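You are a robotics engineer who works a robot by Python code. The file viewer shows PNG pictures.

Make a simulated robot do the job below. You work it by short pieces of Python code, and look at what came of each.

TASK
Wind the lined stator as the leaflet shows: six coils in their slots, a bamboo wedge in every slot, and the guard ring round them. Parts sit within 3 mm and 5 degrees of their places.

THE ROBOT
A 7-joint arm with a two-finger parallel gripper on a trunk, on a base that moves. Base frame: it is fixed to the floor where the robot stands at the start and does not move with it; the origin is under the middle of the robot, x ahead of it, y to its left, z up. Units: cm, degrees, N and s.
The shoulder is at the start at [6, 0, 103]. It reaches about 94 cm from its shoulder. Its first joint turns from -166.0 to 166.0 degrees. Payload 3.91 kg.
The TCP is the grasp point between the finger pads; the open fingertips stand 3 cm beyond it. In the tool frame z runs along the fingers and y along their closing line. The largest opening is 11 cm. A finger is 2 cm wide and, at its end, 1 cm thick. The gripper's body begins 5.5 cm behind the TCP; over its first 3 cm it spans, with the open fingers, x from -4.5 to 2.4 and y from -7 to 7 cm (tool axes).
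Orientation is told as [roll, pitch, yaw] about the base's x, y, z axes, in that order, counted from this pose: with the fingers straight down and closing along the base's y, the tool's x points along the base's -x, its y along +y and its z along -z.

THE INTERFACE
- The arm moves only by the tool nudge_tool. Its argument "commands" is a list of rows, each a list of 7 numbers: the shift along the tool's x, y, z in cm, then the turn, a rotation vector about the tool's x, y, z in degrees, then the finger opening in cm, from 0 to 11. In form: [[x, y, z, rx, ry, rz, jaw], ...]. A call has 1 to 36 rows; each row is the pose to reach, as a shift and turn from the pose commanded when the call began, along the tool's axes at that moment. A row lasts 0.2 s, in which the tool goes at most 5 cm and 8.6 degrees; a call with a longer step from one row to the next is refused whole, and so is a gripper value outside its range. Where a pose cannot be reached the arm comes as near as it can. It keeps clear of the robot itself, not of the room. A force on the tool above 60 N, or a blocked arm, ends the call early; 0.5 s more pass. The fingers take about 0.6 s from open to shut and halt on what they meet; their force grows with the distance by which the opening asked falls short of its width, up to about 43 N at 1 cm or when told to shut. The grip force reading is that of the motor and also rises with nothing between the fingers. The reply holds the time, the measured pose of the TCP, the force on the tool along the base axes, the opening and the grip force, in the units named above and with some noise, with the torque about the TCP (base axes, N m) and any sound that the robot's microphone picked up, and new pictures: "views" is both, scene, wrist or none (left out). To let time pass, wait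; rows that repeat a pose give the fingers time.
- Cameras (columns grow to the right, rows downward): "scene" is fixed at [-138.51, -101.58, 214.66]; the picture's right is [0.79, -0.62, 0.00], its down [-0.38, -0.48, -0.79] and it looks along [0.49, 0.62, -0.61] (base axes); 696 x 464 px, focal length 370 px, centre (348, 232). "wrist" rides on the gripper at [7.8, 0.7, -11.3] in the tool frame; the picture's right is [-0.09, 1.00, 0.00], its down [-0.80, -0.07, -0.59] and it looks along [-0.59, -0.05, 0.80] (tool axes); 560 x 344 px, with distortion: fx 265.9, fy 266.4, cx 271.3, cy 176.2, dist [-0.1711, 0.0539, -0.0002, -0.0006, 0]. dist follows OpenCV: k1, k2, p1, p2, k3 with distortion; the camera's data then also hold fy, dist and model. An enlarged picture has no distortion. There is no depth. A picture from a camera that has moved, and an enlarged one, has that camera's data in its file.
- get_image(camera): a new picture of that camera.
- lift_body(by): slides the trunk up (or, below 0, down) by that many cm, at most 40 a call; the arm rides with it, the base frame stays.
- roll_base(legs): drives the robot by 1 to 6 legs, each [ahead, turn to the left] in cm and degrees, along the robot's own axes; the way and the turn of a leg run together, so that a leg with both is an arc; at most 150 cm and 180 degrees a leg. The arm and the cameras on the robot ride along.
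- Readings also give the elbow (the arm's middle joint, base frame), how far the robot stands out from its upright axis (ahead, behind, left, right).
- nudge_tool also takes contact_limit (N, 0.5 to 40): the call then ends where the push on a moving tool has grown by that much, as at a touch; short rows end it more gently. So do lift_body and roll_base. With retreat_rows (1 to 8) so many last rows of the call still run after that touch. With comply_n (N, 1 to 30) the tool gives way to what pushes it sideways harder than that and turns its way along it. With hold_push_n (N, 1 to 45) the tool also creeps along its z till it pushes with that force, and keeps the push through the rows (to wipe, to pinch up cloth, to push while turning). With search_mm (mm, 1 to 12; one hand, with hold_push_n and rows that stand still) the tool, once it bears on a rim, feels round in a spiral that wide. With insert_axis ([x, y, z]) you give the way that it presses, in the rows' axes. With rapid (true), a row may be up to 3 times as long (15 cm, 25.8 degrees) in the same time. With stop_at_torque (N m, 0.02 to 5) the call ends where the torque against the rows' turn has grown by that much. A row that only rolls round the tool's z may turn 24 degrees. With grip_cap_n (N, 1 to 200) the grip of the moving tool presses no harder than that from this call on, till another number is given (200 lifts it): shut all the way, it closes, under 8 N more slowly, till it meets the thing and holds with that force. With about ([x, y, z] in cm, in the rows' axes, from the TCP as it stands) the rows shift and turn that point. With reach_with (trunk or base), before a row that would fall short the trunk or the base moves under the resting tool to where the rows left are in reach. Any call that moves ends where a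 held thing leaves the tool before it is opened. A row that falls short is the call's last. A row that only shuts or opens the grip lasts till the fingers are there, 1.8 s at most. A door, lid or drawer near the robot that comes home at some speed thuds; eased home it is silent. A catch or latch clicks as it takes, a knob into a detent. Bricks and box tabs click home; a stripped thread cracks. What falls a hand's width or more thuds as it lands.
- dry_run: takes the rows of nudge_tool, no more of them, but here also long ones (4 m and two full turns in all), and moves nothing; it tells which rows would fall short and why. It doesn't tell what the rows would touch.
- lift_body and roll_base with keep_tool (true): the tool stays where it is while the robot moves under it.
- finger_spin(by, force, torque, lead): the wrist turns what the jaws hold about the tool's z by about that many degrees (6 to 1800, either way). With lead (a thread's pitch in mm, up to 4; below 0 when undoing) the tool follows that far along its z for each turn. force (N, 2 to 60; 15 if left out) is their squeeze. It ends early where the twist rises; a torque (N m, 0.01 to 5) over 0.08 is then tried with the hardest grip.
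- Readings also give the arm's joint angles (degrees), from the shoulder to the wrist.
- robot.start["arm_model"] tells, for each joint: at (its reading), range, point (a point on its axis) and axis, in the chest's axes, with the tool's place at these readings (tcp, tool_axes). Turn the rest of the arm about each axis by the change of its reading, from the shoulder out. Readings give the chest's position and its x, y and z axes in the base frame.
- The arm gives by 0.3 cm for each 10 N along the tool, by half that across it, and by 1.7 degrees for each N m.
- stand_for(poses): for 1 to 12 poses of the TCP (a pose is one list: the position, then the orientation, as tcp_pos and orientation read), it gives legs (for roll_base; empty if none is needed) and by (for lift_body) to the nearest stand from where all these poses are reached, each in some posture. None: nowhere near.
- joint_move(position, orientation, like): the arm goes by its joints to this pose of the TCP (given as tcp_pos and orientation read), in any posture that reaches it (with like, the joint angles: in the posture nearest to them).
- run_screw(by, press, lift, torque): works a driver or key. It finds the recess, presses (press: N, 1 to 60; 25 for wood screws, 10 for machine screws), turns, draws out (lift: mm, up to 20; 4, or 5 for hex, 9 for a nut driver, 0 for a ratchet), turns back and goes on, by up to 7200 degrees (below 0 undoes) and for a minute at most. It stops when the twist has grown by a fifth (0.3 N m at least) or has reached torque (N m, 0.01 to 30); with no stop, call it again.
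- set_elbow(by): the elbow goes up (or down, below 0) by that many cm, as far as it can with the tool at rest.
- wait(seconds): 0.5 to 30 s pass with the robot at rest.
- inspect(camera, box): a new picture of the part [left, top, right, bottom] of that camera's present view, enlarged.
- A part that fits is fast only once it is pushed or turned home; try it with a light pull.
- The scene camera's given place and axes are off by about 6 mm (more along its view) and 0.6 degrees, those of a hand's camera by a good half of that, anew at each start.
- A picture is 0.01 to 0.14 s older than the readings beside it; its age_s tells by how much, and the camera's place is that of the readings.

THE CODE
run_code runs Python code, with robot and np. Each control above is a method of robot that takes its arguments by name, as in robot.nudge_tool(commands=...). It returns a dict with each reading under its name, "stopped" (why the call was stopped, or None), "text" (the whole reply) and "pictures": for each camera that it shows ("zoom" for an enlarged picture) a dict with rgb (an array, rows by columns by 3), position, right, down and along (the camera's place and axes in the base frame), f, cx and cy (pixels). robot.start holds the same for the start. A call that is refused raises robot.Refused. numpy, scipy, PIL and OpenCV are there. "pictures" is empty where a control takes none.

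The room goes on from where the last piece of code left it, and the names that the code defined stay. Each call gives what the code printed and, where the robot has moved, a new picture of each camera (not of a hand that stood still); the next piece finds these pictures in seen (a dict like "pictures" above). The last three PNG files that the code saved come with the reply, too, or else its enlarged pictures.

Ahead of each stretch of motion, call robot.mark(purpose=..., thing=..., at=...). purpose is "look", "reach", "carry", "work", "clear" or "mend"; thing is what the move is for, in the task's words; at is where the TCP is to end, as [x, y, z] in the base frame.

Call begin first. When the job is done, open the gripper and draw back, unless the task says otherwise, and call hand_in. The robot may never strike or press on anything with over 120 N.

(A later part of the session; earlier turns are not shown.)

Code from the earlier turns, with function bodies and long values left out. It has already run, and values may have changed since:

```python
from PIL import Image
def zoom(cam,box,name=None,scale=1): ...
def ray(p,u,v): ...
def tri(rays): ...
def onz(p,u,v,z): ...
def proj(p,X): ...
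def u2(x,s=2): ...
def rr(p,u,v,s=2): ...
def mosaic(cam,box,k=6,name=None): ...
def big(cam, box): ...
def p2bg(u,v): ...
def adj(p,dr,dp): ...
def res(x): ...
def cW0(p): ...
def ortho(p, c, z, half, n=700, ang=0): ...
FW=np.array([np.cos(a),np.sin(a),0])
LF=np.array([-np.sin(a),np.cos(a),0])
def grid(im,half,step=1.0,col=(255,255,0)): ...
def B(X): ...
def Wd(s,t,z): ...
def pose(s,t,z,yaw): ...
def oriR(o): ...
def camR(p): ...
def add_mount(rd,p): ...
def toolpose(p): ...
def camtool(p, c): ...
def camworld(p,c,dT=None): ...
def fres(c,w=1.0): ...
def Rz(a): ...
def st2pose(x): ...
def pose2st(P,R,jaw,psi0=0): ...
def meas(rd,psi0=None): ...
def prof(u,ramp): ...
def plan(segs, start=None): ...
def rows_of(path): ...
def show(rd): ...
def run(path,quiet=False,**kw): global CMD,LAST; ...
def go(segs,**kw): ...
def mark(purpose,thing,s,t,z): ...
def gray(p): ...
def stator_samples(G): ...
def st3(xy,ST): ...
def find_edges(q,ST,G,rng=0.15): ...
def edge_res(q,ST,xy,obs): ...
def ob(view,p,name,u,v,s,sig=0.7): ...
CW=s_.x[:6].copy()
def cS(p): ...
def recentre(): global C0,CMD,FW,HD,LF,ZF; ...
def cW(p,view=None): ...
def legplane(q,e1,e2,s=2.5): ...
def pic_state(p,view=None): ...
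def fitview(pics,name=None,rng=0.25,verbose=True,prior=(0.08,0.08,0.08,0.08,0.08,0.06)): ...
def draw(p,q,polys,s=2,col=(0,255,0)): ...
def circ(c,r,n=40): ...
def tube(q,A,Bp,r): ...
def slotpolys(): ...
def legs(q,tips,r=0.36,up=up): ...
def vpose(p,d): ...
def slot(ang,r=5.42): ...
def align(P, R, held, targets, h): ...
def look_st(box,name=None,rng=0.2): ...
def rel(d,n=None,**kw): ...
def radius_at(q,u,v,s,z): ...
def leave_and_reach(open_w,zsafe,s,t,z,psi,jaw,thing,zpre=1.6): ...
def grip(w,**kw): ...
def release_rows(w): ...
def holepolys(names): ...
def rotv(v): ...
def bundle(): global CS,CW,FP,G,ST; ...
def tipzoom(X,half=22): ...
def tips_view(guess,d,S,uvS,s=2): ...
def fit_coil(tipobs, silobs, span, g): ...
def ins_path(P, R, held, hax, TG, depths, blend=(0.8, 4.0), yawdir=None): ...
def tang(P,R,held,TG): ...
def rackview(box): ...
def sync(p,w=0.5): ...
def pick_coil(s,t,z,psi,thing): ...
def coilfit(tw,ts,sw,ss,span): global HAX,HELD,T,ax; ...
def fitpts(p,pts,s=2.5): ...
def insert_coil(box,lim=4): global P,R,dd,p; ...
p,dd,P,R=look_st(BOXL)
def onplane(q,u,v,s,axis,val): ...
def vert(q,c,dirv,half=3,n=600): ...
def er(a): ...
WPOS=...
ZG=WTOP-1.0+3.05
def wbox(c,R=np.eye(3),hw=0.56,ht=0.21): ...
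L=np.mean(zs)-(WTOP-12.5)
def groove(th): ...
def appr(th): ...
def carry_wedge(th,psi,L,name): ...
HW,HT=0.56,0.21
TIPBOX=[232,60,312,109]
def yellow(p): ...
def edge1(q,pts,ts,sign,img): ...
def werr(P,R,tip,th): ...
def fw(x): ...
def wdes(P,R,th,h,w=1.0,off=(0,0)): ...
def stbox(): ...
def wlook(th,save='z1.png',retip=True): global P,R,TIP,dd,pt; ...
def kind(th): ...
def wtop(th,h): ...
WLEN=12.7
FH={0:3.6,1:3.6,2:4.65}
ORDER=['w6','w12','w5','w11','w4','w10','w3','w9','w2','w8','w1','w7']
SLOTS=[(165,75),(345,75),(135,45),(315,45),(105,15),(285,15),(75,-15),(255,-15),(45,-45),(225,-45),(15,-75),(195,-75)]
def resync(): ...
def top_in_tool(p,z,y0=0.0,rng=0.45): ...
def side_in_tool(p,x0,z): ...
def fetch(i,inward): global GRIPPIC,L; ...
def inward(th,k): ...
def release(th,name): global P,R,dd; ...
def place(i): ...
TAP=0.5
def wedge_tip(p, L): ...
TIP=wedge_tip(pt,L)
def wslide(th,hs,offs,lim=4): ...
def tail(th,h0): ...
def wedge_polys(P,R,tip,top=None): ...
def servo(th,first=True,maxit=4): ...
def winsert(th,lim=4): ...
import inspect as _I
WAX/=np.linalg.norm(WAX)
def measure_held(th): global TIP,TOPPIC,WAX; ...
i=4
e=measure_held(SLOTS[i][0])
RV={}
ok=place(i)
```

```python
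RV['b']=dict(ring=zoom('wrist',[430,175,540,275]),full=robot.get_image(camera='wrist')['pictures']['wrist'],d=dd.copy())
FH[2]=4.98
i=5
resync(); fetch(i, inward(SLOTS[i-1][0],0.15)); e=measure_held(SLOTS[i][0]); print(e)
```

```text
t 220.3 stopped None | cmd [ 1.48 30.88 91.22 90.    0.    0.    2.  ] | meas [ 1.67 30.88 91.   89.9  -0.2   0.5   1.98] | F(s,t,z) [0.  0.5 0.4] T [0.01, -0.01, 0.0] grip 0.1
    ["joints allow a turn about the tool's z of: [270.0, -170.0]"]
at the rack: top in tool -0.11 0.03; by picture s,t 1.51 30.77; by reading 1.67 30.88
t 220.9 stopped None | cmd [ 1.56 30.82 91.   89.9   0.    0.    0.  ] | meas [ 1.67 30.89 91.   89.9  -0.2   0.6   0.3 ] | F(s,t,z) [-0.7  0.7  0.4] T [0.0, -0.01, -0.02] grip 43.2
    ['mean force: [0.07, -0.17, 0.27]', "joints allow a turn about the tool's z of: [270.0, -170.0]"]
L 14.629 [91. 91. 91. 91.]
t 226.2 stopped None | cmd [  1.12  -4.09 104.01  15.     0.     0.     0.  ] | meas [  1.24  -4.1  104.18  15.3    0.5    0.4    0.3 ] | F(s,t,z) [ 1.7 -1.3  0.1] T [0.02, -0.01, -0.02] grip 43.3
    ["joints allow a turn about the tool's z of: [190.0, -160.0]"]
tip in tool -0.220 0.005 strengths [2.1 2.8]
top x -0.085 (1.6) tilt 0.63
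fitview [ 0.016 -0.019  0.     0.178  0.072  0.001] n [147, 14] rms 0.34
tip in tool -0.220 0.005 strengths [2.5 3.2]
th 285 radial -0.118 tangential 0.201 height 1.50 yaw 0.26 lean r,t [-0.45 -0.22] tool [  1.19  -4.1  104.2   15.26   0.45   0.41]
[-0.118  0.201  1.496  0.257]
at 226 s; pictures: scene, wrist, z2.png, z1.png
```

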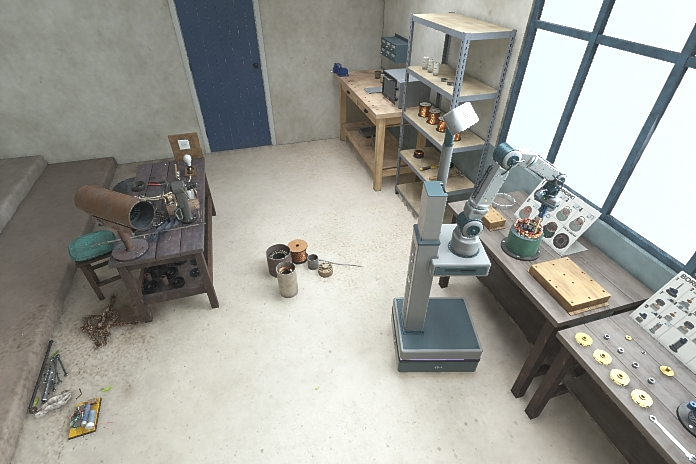

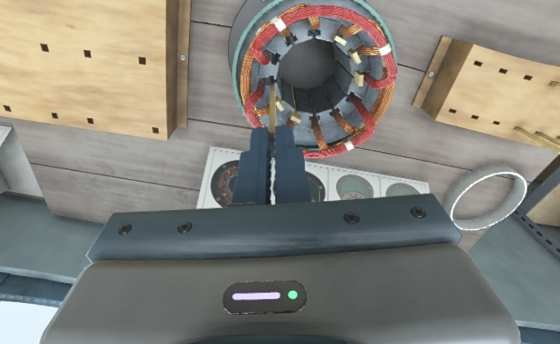

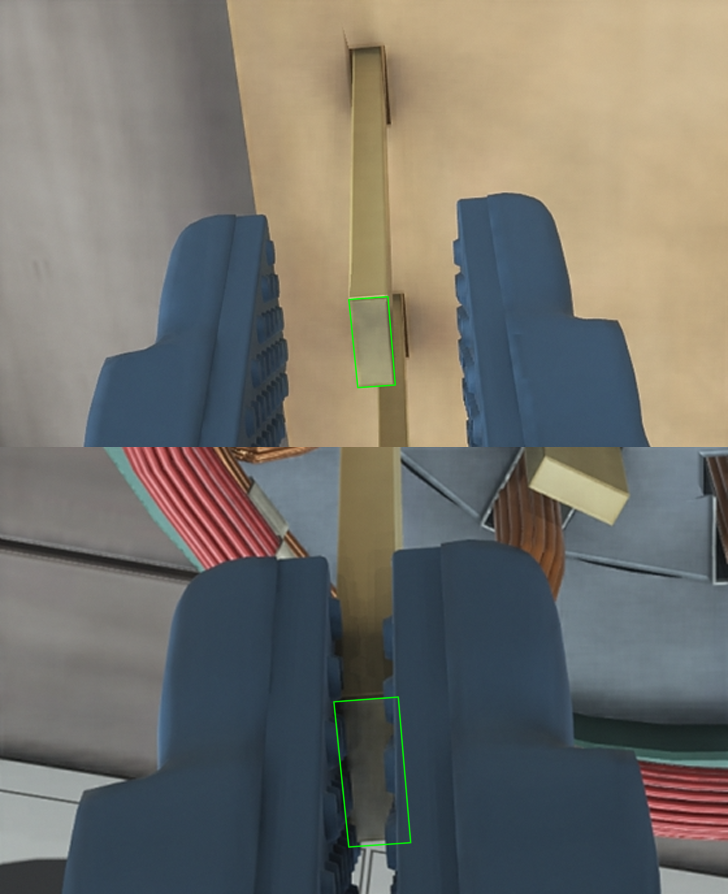

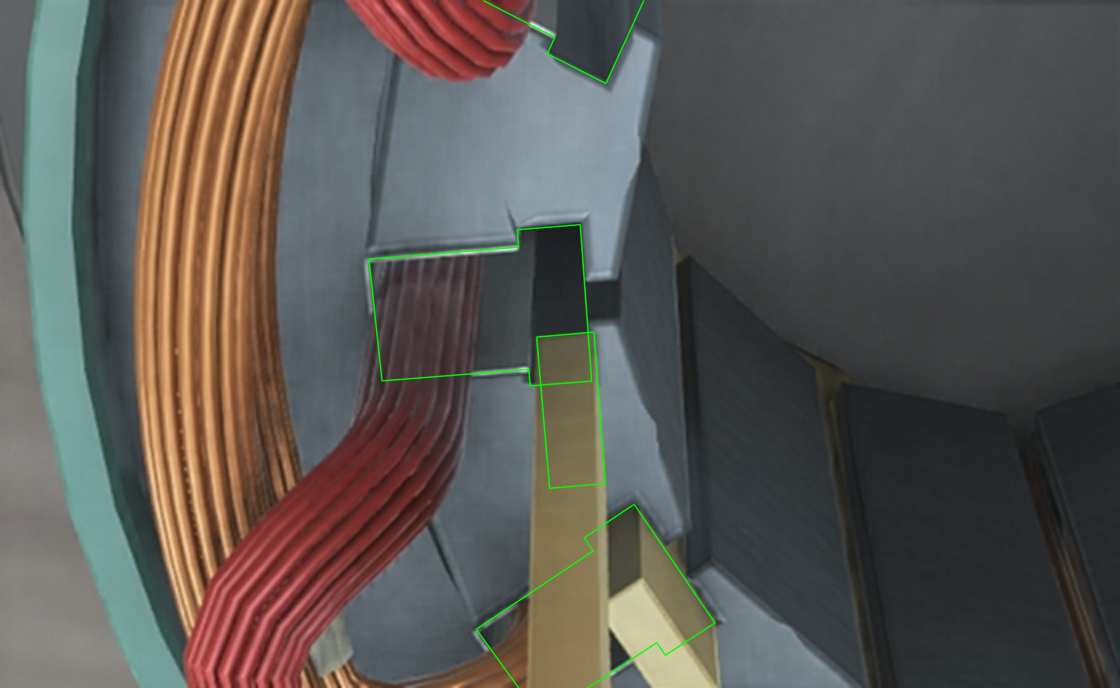

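```python
RV['c']=dict(ring=zoom('wrist',[432,150,542,245],'z2.png',1),wide=zoom('wrist',[400,60,560,280]),full=robot.get_image(camera='wrist')['pictures']['wrist'],d=dd.copy())
ok=place(i); print(ok)
```

```text
fitview [ 0.024 -0.008 -0.006  0.017  0.115  0.011] n [135, 9] rms 0.34
tip in tool -0.215 0.010 strengths [2.  2.7]
th 285 radial -0.109 tangential 0.023 height 0.49 yaw -0.26 lean r,t [ 0.06 -0.16] tool [  1.07  -4.28 103.2   14.74  -0.06   0.47]
fitview [ 0.009 -0.015  0.033 -0.019  0.064 -0.009] n [162, 7] rms 0.34
tip in tool -0.215 -0.005 strengths [1.6 2.1]
th 285 radial 0.125 tangential 0.004 height 0.20 yaw -0.23 lean r,t [ 0.14 -0.01] tool [  1.15  -4.51 102.91  14.77  -0.14   0.62]
t 232.2 stopped None | cmd [ 1.03 -4.39 95.81 14.97 -0.31  0.23  0.  ] | meas [ 0.91 -4.4  96.15 14.8  -0.3   0.3   0.3 ] | F(s,t,z) [0.8 2.  1.1] T [0.07, -0.13, -0.03] grip 43.0
    ["joints allow a turn about the tool's z of: [250.0, -210.0]"]
fitview [-0.03   0.006  0.071  0.089 -0.059 -0.105] n [133, 7] rms 0.35
th 285 radial -0.015 tangential -0.065 height -6.61 yaw -0.25 lean r,t [ 0.35 -0.29] tool [ 1.   -4.46 96.1  14.75 -0.35  0.34]
t 233.0 stopped None | cmd [ 0.95 -4.43 96.13 14.78 -0.31  0.23  0.8 ] | meas [ 0.86 -4.4  96.12 15.3  -0.1   0.6   0.79] | F(s,t,z) [-1.   0.3 -0.2] T [-0.01, -0.04, 0.02] grip 0.0
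    ['mean force: [0.36, 0.52, 0.24]', "joints allow a turn about the tool's z of: [250.0, -210.0]"]
fitview [ 0.005 -0.029  0.054  0.186 -0.053  0.024] n [124] rms 0.37
True
at 233 s; pictures: scene, wrist, z2.png, z1.png, z3.png
```

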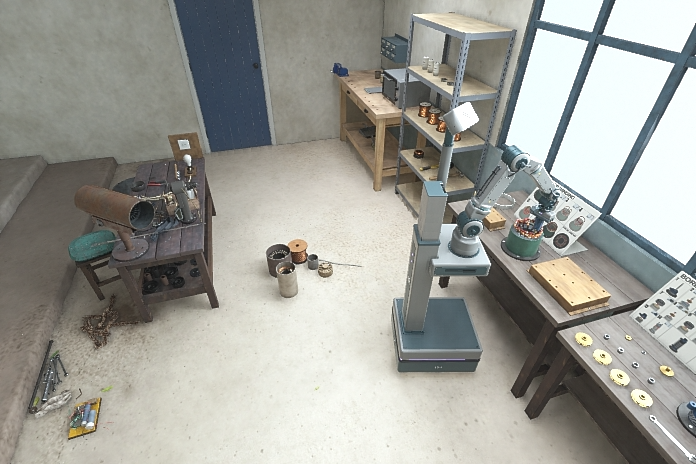

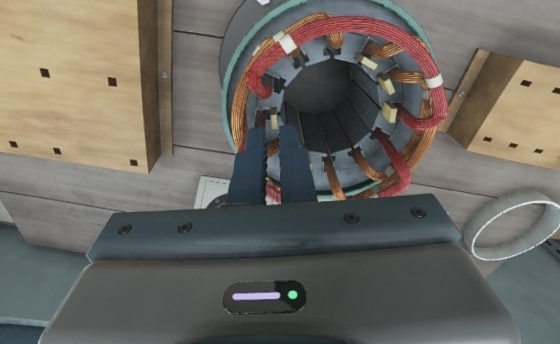

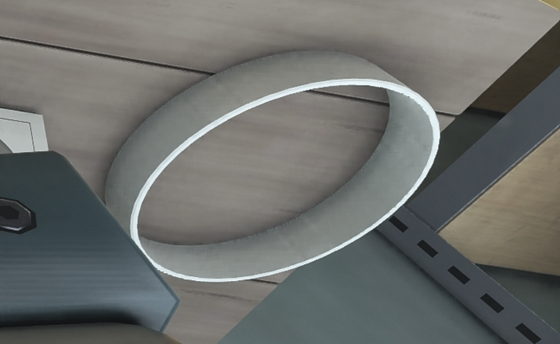

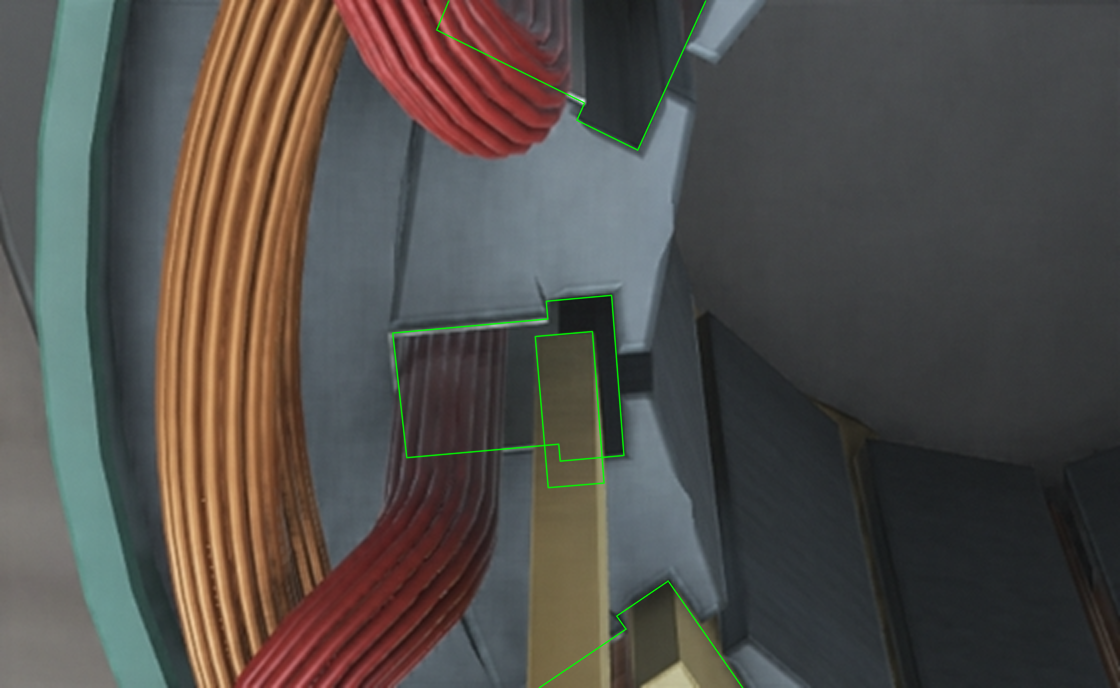

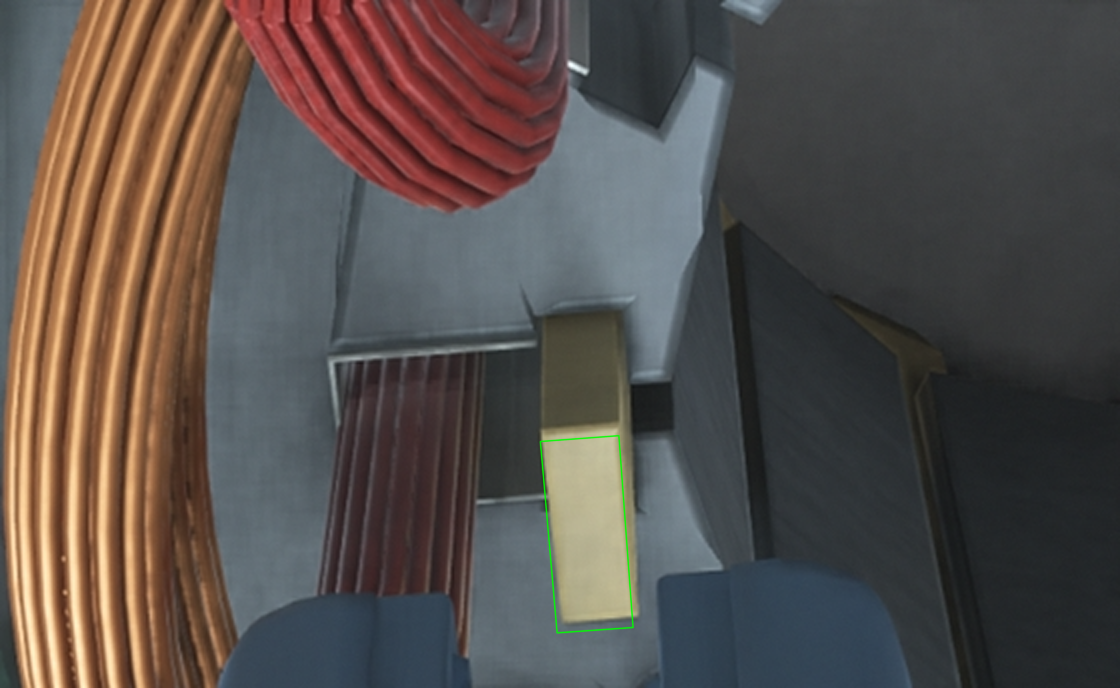

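```python
RV['d']=dict(ring=zoom('wrist',[450,170,560,275]),full=robot.get_image(camera='wrist')['pictures']['wrist'],d=dd.copy())
S_sh=zoom('scene',[385,5,545,265],'z1.png',2.2)
Image.fromarray(RV['c']['wide']['rgb']).resize((1120,688)).save('z2.png')
Image.fromarray(RV['a']['wide']['rgb']).resize((1120,688)).save('z3.png')
print(S_sh['rgb'].shape)
```

```text
(464, 696, 3)
at 233 s; pictures: z1.png, z2.png, z3.png
```

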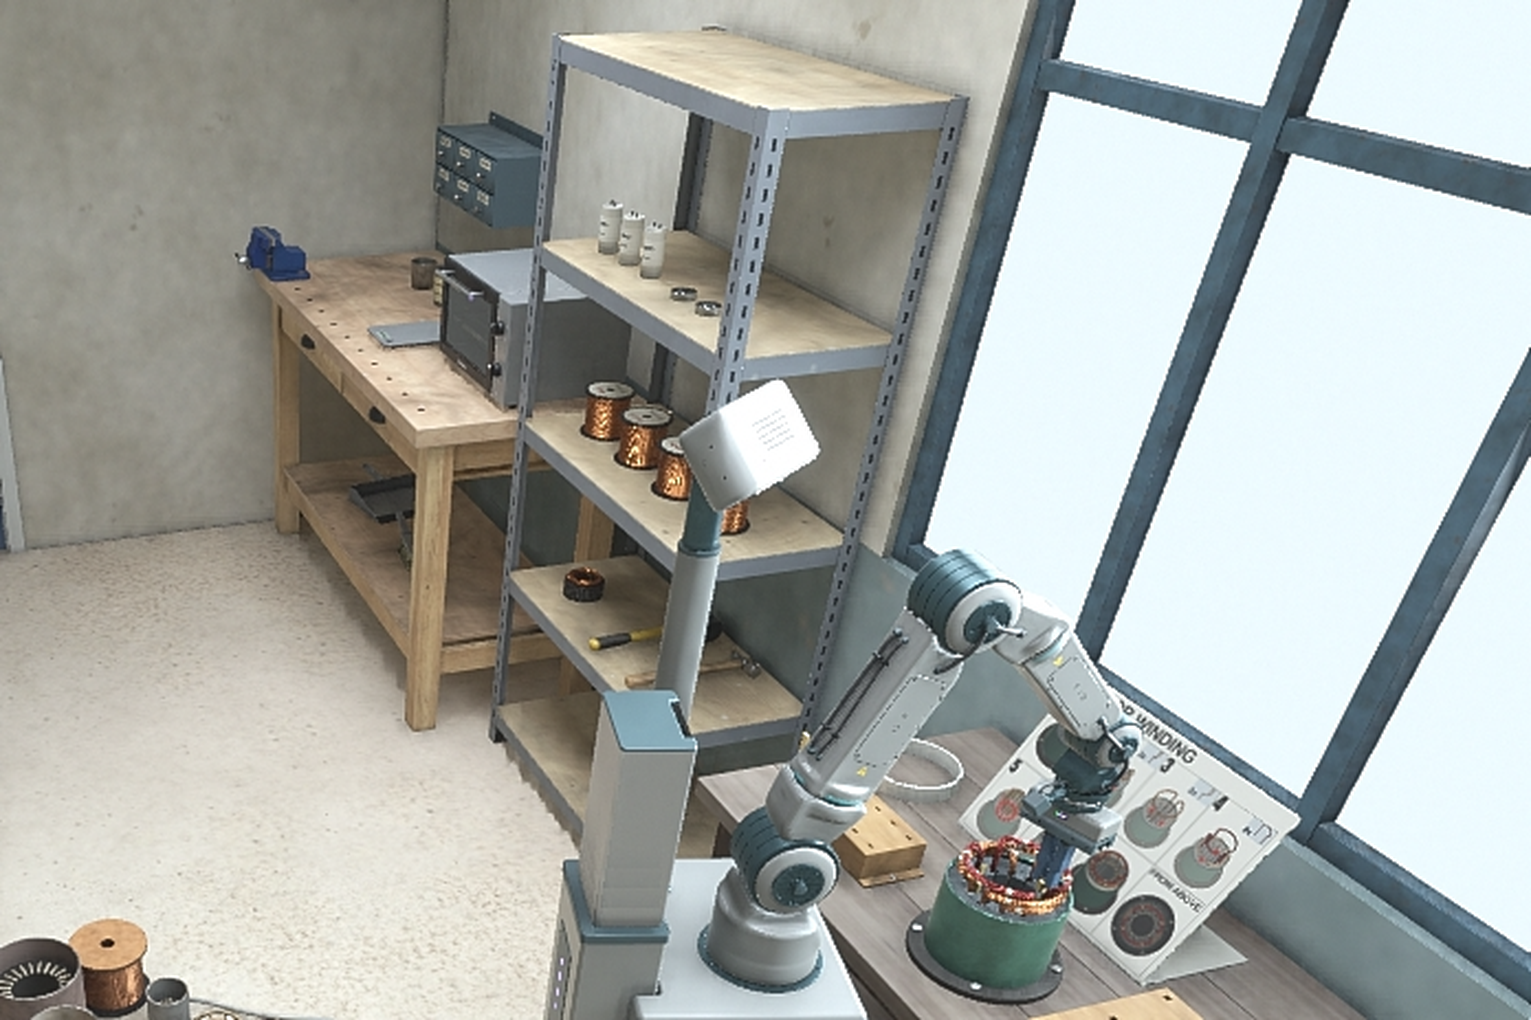

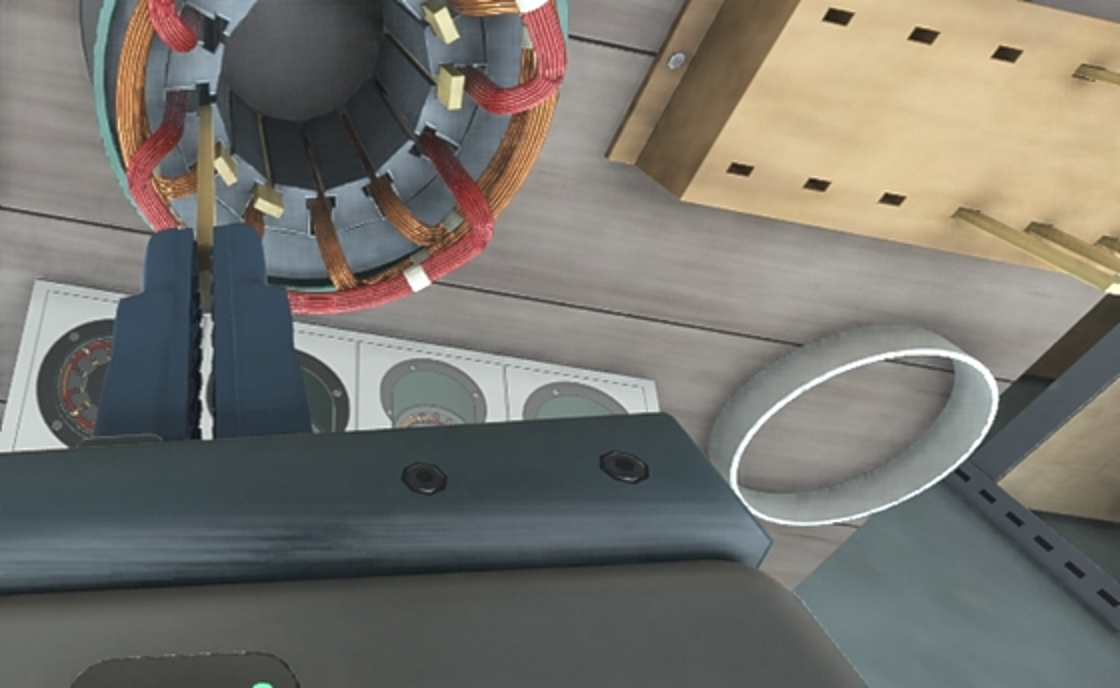

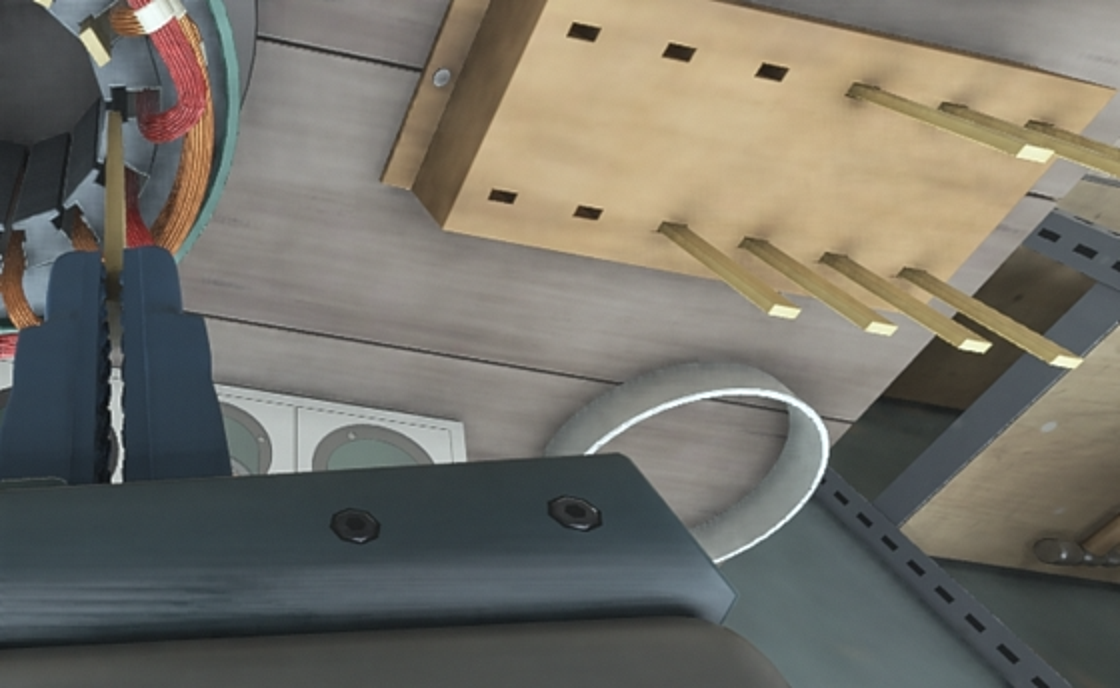

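```python
q=cS(S_sh);k=2.2
def onzs(q,u,v,z,k): return onz(q,u2(u,k),u2(v,k),z)
foot=onzs(q,495,742,0,k);print('far front foot',B(foot).round(1))
o,d=rr(q,555,35,k);lam=((foot-o)[:2]@d[:2])/(d[:2]@d[:2]);top=o+lam*d;print('top',B(top).round(1))
for nm,(u,v) in dict(nearfront=(770,110),nearback=(967,98),farback=(715,27)).items():
    print(nm,B(onzs(q,u,v,top[2],k)).round(1))
for nm,(u,v) in dict(table_fl=(697,777),table_bl=(995,728)).items():
    print(nm,B(onzs(q,u,v,75.7,k)).round(1))
# vertical post seen from wrist views: azimuth lines
for key,pts in dict(a=[(830,470),(1070,685)],c=[(960,460),(1118,585)]).items():
    p=RV[key]['wide'];qq=camworld(p,CW,RV[key]['d'])
    for (u,v) in pts:
        o,d=rr(qq,u,v,2);print(key,B(o).round(1),'ds/dt',((d@FW)/(d@LF)).round(3))
p=RV['a']['wide'];qq=camworld(p,CW,RV['a']['d'])
for (u,v) in [(1040,230),(1115,290),(1065,210),(1118,235)]:
    o,d=rr(qq,u,v,2);print('front post',B(o).round(1),'ds/dt',((d@FW)/(d@LF)).round(3))
for (u,v) in [(880,400),(940,320),(1050,215)]: print('table edge',B(onzs(qq,u,v,75.7,2)).round(1))
```

```text
far front foot [  6.5 186.4   0. ]
top [  5.2 187.  170. ]
nearfront [  5. 103. 170.]
nearback [ 42.3 103.2 170. ]
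farback [ 42.5 188.1 170. ]
table_fl [-16.7  55.2  75.7]
table_bl [43.3 54.3 75.7]
a [ -8.8   2.9 115.9] ds/dt 0.484
a [ -8.8   2.9 115.9] ds/dt 0.482
c [ -6.7  -5.5 116. ] ds/dt 0.43
c [ -6.7  -5.5 116. ] ds/dt 0.426
front post [ -8.8   2.9 115.9] ds/dt 0.162
front post [ -8.8   2.9 115.9] ds/dt 0.182
front post [ -8.8   2.9 115.9] ds/dt 0.138
front post [ -8.8   2.9 115.9] ds/dt 0.14
table edge [11.2 54.9 75.7]
table edge [ 5.5 54.1 75.7]
table edge [-1.2 54.8 75.7]
at 233 s; pictures: none, as the robot has not moved
```

```python
i=6
s,t=WPOS[ORDER[i]]
test=plan([dict(z=98,n=5),dict(s=s,t=t,psi=-90,a=0,b=0,jaw=2.0,ov=1),dict(z=ZG+0.1,n=7,ov=3)])
r=robot.dry_run(commands=rows_of(test));print(len(test),r['text'][:400])
assert 'short' not in r['text'] or 'no row' in r['text'].lower() or 'none' in r['text'].lower(), r['text']
resync(); fetch(i, inward(SLOTS[i-1][0],0.15)); e=measure_held(SLOTS[i][0]); print(e)
```

```text
25 every row is in reach
t 238.5 stopped None | cmd [ -5.53  35.08  91.22 -90.     0.     0.     2.  ] | meas [ -5.37  35.04  90.93 -90.2    0.    -0.5    2.04] | F(s,t,z) [-0.3  0.3  0.5] T [0.01, -0.01, 0.01] grip 0.0
    ["joints allow a turn about the tool's z of: [90.0, -360.0]"]
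at the rack: top in tool -0.02 -0.07; by picture s,t -5.46 35.10; by reading -5.37 35.04
t 239.1 stopped None | cmd [ -5.43  35.07  90.95 -90.2    0.     0.     0.  ] | meas [ -5.37  35.06  90.94 -90.2    0.1   -0.6    0.3 ] | F(s,t,z) [-0.5 -0.4  0.5] T [0.02, 0.04, 0.01] grip 43.1
    ['mean force: [-0.34, 0.07, 0.52]', "joints allow a turn about the tool's z of: [90.0, -360.0]"]
L 14.586 [90.93 90.97 90.94 90.98]
t 244.3 stopped None | cmd [  1.12   4.09 103.96 -15.     0.     0.     0.  ] | meas [  1.19   4.22 104.07 -15.1    0.5    0.1    0.3 ] | F(s,t,z) [-0.   0.6  0.1] T [-0.01, -0.01, 0.0] grip 42.8
    ["joints allow a turn about the tool's z of: [150.0, -200.0]"]
tip in tool 0.050 -0.005 strengths [3.4 3.1]
top x -0.005 (2.0) tilt -0.26
fitview [0.003 0.006 0.025 0.069 0.14  0.053] n [130, 12] rms 0.31
tip in tool 0.050 -0.005 strengths [3.4 3.2]
th 75 radial -0.275 tangential 0.043 height 1.45 yaw -0.01 lean r,t [ 0.57 -0.42] tool [  1.18   4.21 104.11 -15.01   0.57   0.16]
[-0.275  0.043  1.451 -0.006]
at 244 s; pictures: scene, wrist, z2.png, z1.png
```

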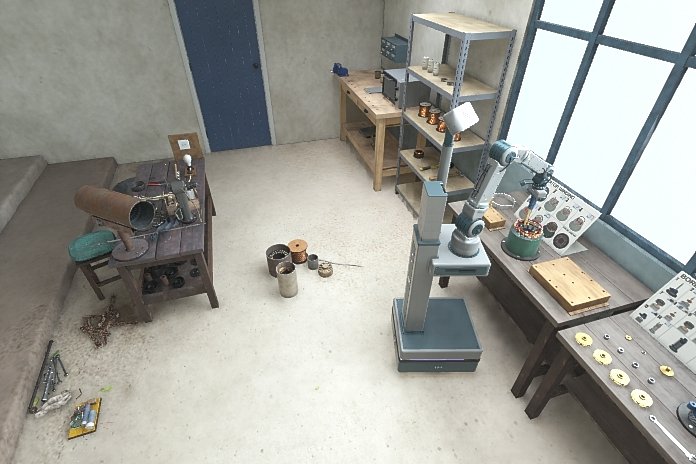

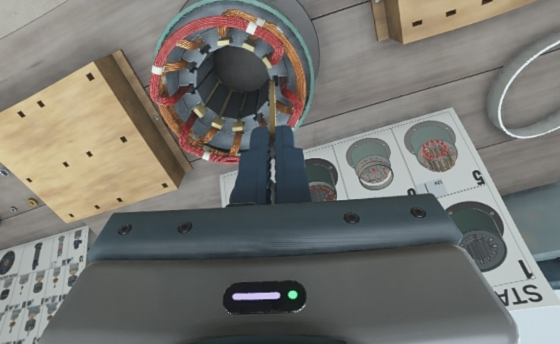

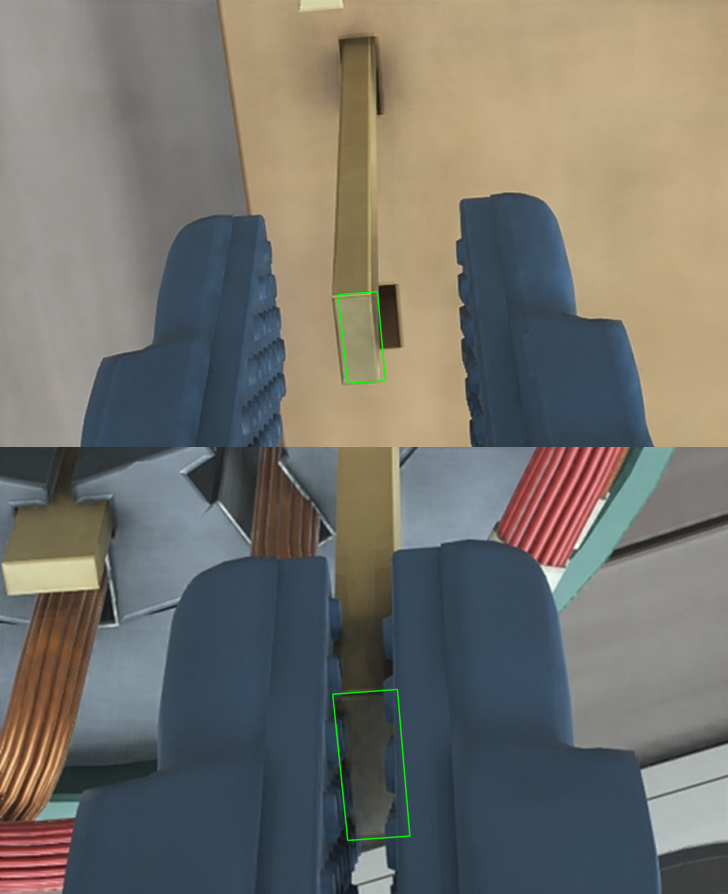

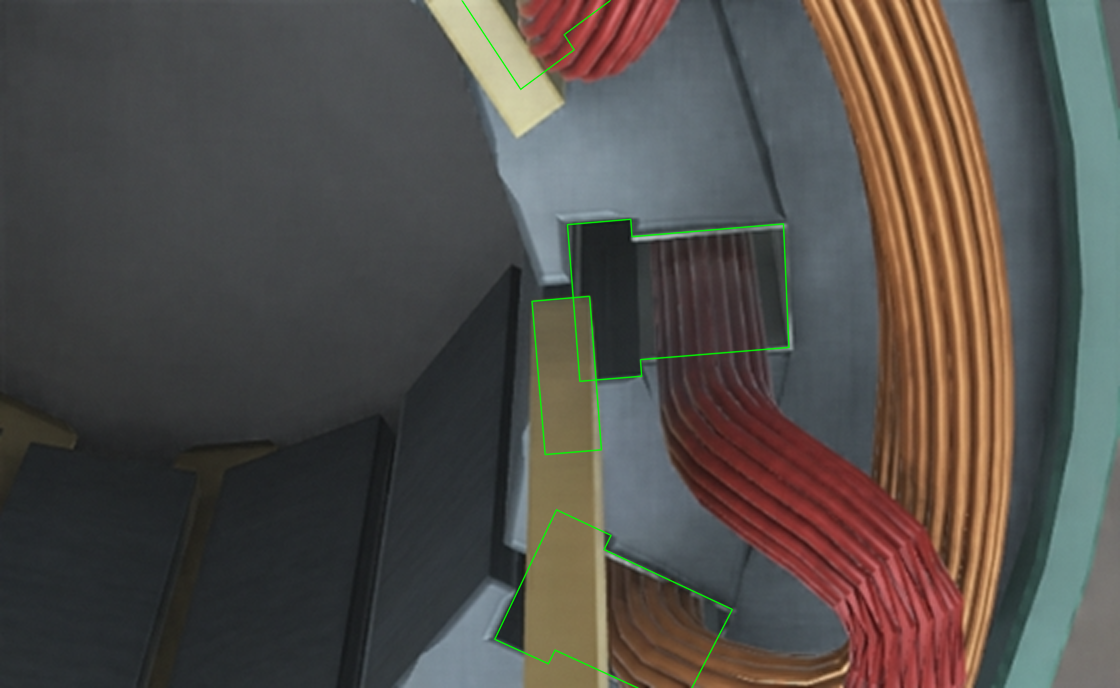

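```python
LF56=zoom('wrist',[300,105,490,215])
Image.fromarray(LF56['rgb']).rotate(180).resize((1400,860),Image.LANCZOS).save('z2.png')
RV['e']=dict(ring=zoom('wrist',[470,15,560,150]),full=robot.get_image(camera='wrist')['pictures']['wrist'],d=dd.copy())
ok=place(i); print(ok)
```

```text
fitview [ 0.019  0.001 -0.005 -0.062  0.001 -0.108] n [124, 13] rms 0.32
tip in tool 0.050 -0.005 strengths [2.8 2.8]
th 75 radial 0.039 tangential -0.092 height 0.34 yaw 0.02 lean r,t [-0.19  0.26] tool [  1.17   4.34 103.01 -14.98  -0.19  -0.52]
fitview [-0.018  0.001  0.008  0.056 -0.098  0.09 ] n [85, 8] rms 0.32
tip in tool 0.050 -0.005 strengths [2.7 2.8]
th 75 radial 0.030 tangential -0.099 height 0.12 yaw 0.05 lean r,t [-0.28  0.23] tool [  1.18   4.31 102.79 -14.96  -0.28  -0.49]
fitview [-0.006 -0.004  0.042  0.123 -0.051 -0.041] n [107, 9] rms 0.31
tip in tool 0.050 0.005 strengths [2.4 2.8]
th 75 radial -0.006 tangential 0.012 height 0.15 yaw 0.01 lean r,t [-0.23  0.16] tool [  1.08   4.3  102.82 -14.99  -0.23  -0.42]
t 251.2 stopped None | cmd [  1.03   4.37  95.92 -15.    -0.34  -0.26   0.  ] | meas [  1.2    4.43  96.19 -15.    -0.    -0.5    0.3 ] | F(s,t,z) [-0.1 -1.   0.8] T [-0.02, 0.08, -0.01] grip 42.8
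    ["joints allow a turn about the tool's z of: [210.0, -250.0]"]
fitview [ 0.01  -0.013 -0.009  0.117  0.03  -0.031] n [58] rms 0.33
th 75 radial 0.044 tangential -0.032 height -6.53 yaw 0.01 lean r,t [0.07 0.16] tool [  1.16   4.41  96.13 -14.99   0.07  -0.42]
t 251.8 stopped None | cmd [  1.18   4.42  96.16 -15.    -0.34  -0.26   0.8 ] | meas [  1.31   4.53  96.06 -15.    -0.    -0.4    0.77] | F(s,t,z) [-0.3  0.7 -0.2] T [0.01, 0.01, 0.01] grip 0.0
    ['mean force: [-0.27, -0.42, 0.2]', "joints allow a turn about the tool's z of: [210.0, -250.0]"]
fitview [-0.023  0.003  0.009  0.014 -0.138  0.034] n [77] rms 0.37
True
at 252 s; pictures: scene, wrist, z2.png, z1.png, z3.png
```

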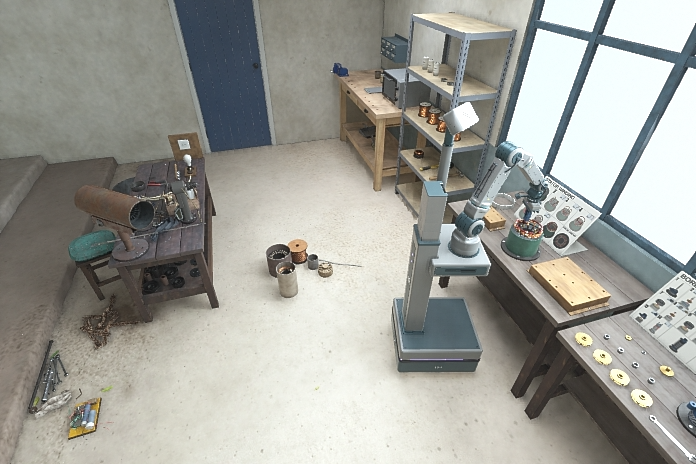

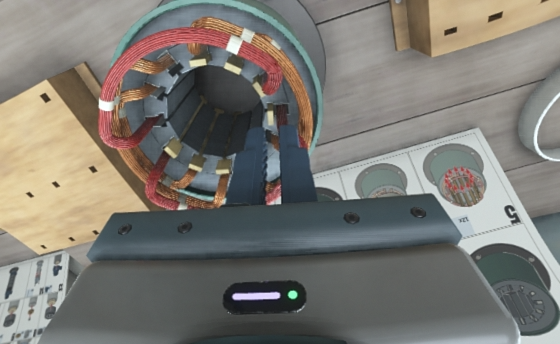

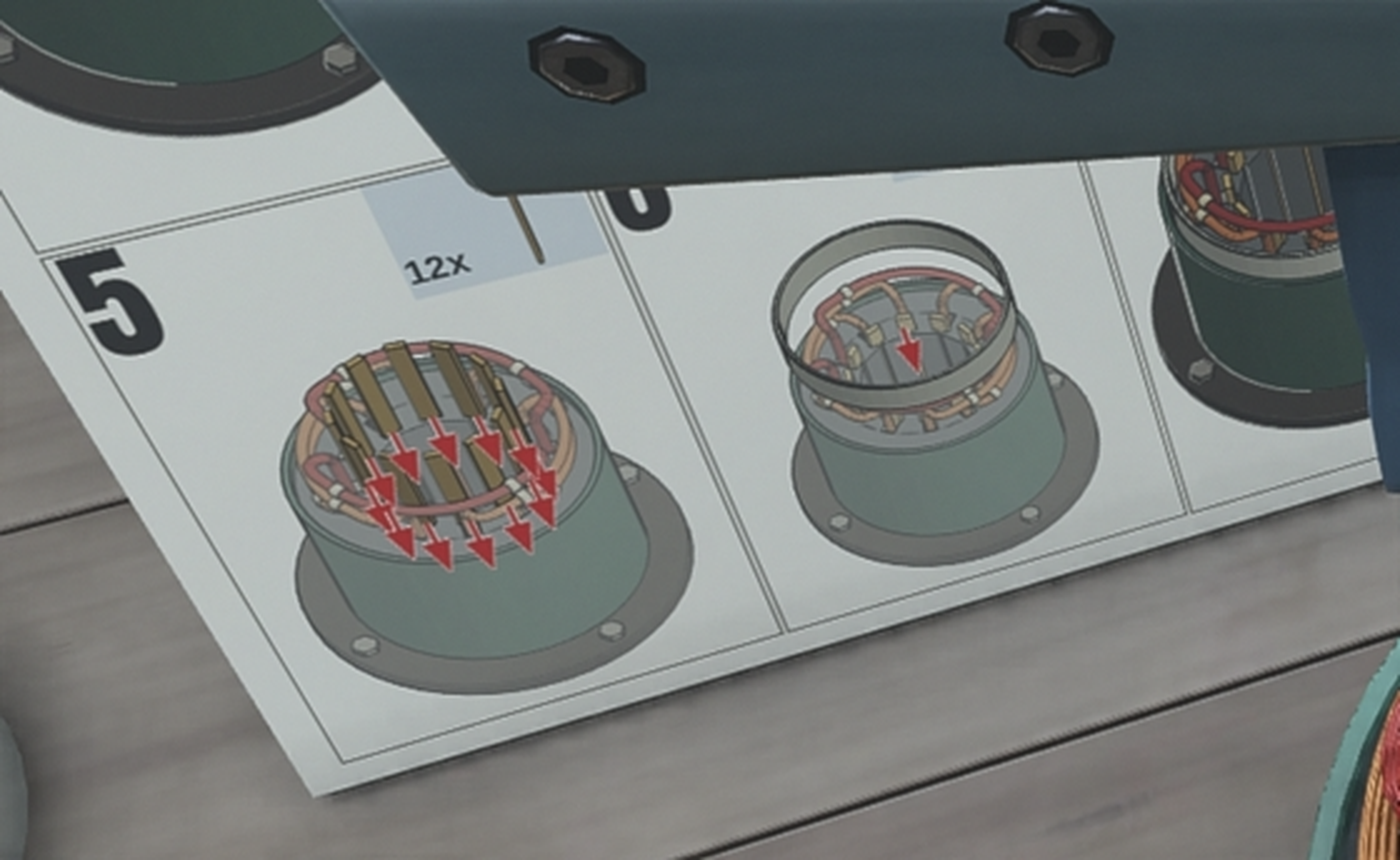

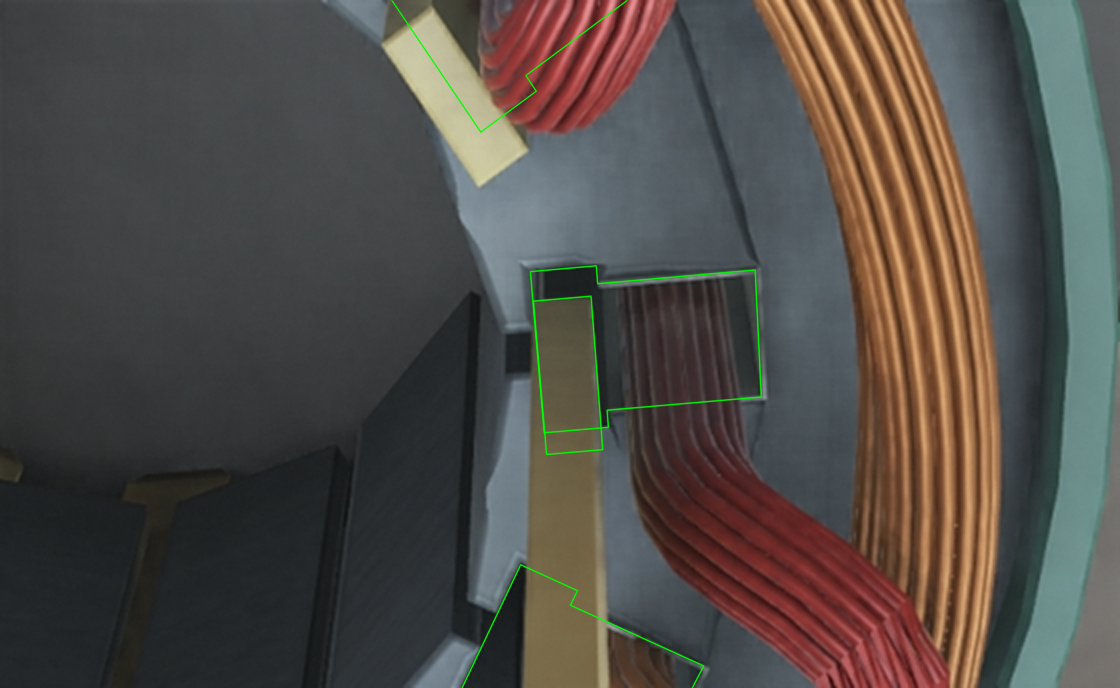

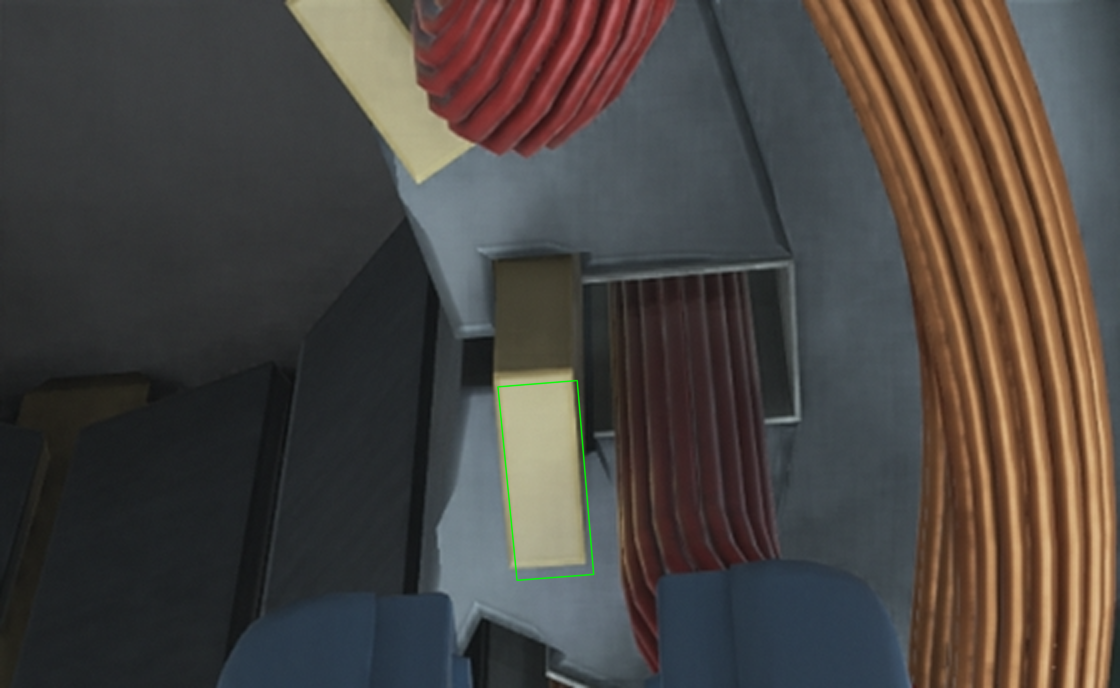

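```python
i=7
resync(); fetch(i, inward(SLOTS[i-1][0],0.15)); e=measure_held(SLOTS[i][0]); print(e)
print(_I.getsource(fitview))
```

```text
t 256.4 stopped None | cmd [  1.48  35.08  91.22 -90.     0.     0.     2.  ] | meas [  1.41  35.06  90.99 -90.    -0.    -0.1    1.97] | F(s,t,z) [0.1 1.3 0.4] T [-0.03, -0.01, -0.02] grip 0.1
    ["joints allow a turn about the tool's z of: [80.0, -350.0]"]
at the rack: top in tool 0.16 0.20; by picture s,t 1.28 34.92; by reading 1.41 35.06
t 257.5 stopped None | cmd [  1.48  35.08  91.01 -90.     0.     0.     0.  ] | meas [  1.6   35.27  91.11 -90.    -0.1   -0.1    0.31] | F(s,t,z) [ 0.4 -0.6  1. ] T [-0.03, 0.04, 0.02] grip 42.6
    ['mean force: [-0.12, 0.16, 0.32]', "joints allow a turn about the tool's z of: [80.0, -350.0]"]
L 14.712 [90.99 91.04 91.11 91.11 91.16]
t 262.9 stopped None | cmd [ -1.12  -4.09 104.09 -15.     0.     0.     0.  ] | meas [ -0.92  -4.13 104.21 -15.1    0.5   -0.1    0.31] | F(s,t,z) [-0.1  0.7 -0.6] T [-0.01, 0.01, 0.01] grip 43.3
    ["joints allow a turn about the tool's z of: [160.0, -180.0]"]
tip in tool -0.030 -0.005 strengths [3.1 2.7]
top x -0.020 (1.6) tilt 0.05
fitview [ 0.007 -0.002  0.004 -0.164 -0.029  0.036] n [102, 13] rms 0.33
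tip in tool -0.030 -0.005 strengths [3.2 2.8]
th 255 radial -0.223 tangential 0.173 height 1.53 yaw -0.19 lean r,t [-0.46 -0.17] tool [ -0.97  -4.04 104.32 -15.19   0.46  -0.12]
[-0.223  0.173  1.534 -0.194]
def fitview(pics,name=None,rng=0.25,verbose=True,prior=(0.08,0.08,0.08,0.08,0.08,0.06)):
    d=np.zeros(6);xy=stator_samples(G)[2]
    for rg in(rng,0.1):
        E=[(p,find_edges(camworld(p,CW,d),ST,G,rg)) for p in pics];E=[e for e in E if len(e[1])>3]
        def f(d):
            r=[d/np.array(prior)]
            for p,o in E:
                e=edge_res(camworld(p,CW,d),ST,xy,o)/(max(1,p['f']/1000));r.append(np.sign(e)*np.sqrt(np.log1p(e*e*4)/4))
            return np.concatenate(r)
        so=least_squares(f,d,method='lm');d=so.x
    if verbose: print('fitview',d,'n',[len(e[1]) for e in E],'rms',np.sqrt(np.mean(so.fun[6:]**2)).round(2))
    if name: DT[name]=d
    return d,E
at 263 s; pictures: scene, wrist, z2.png, z1.png
```

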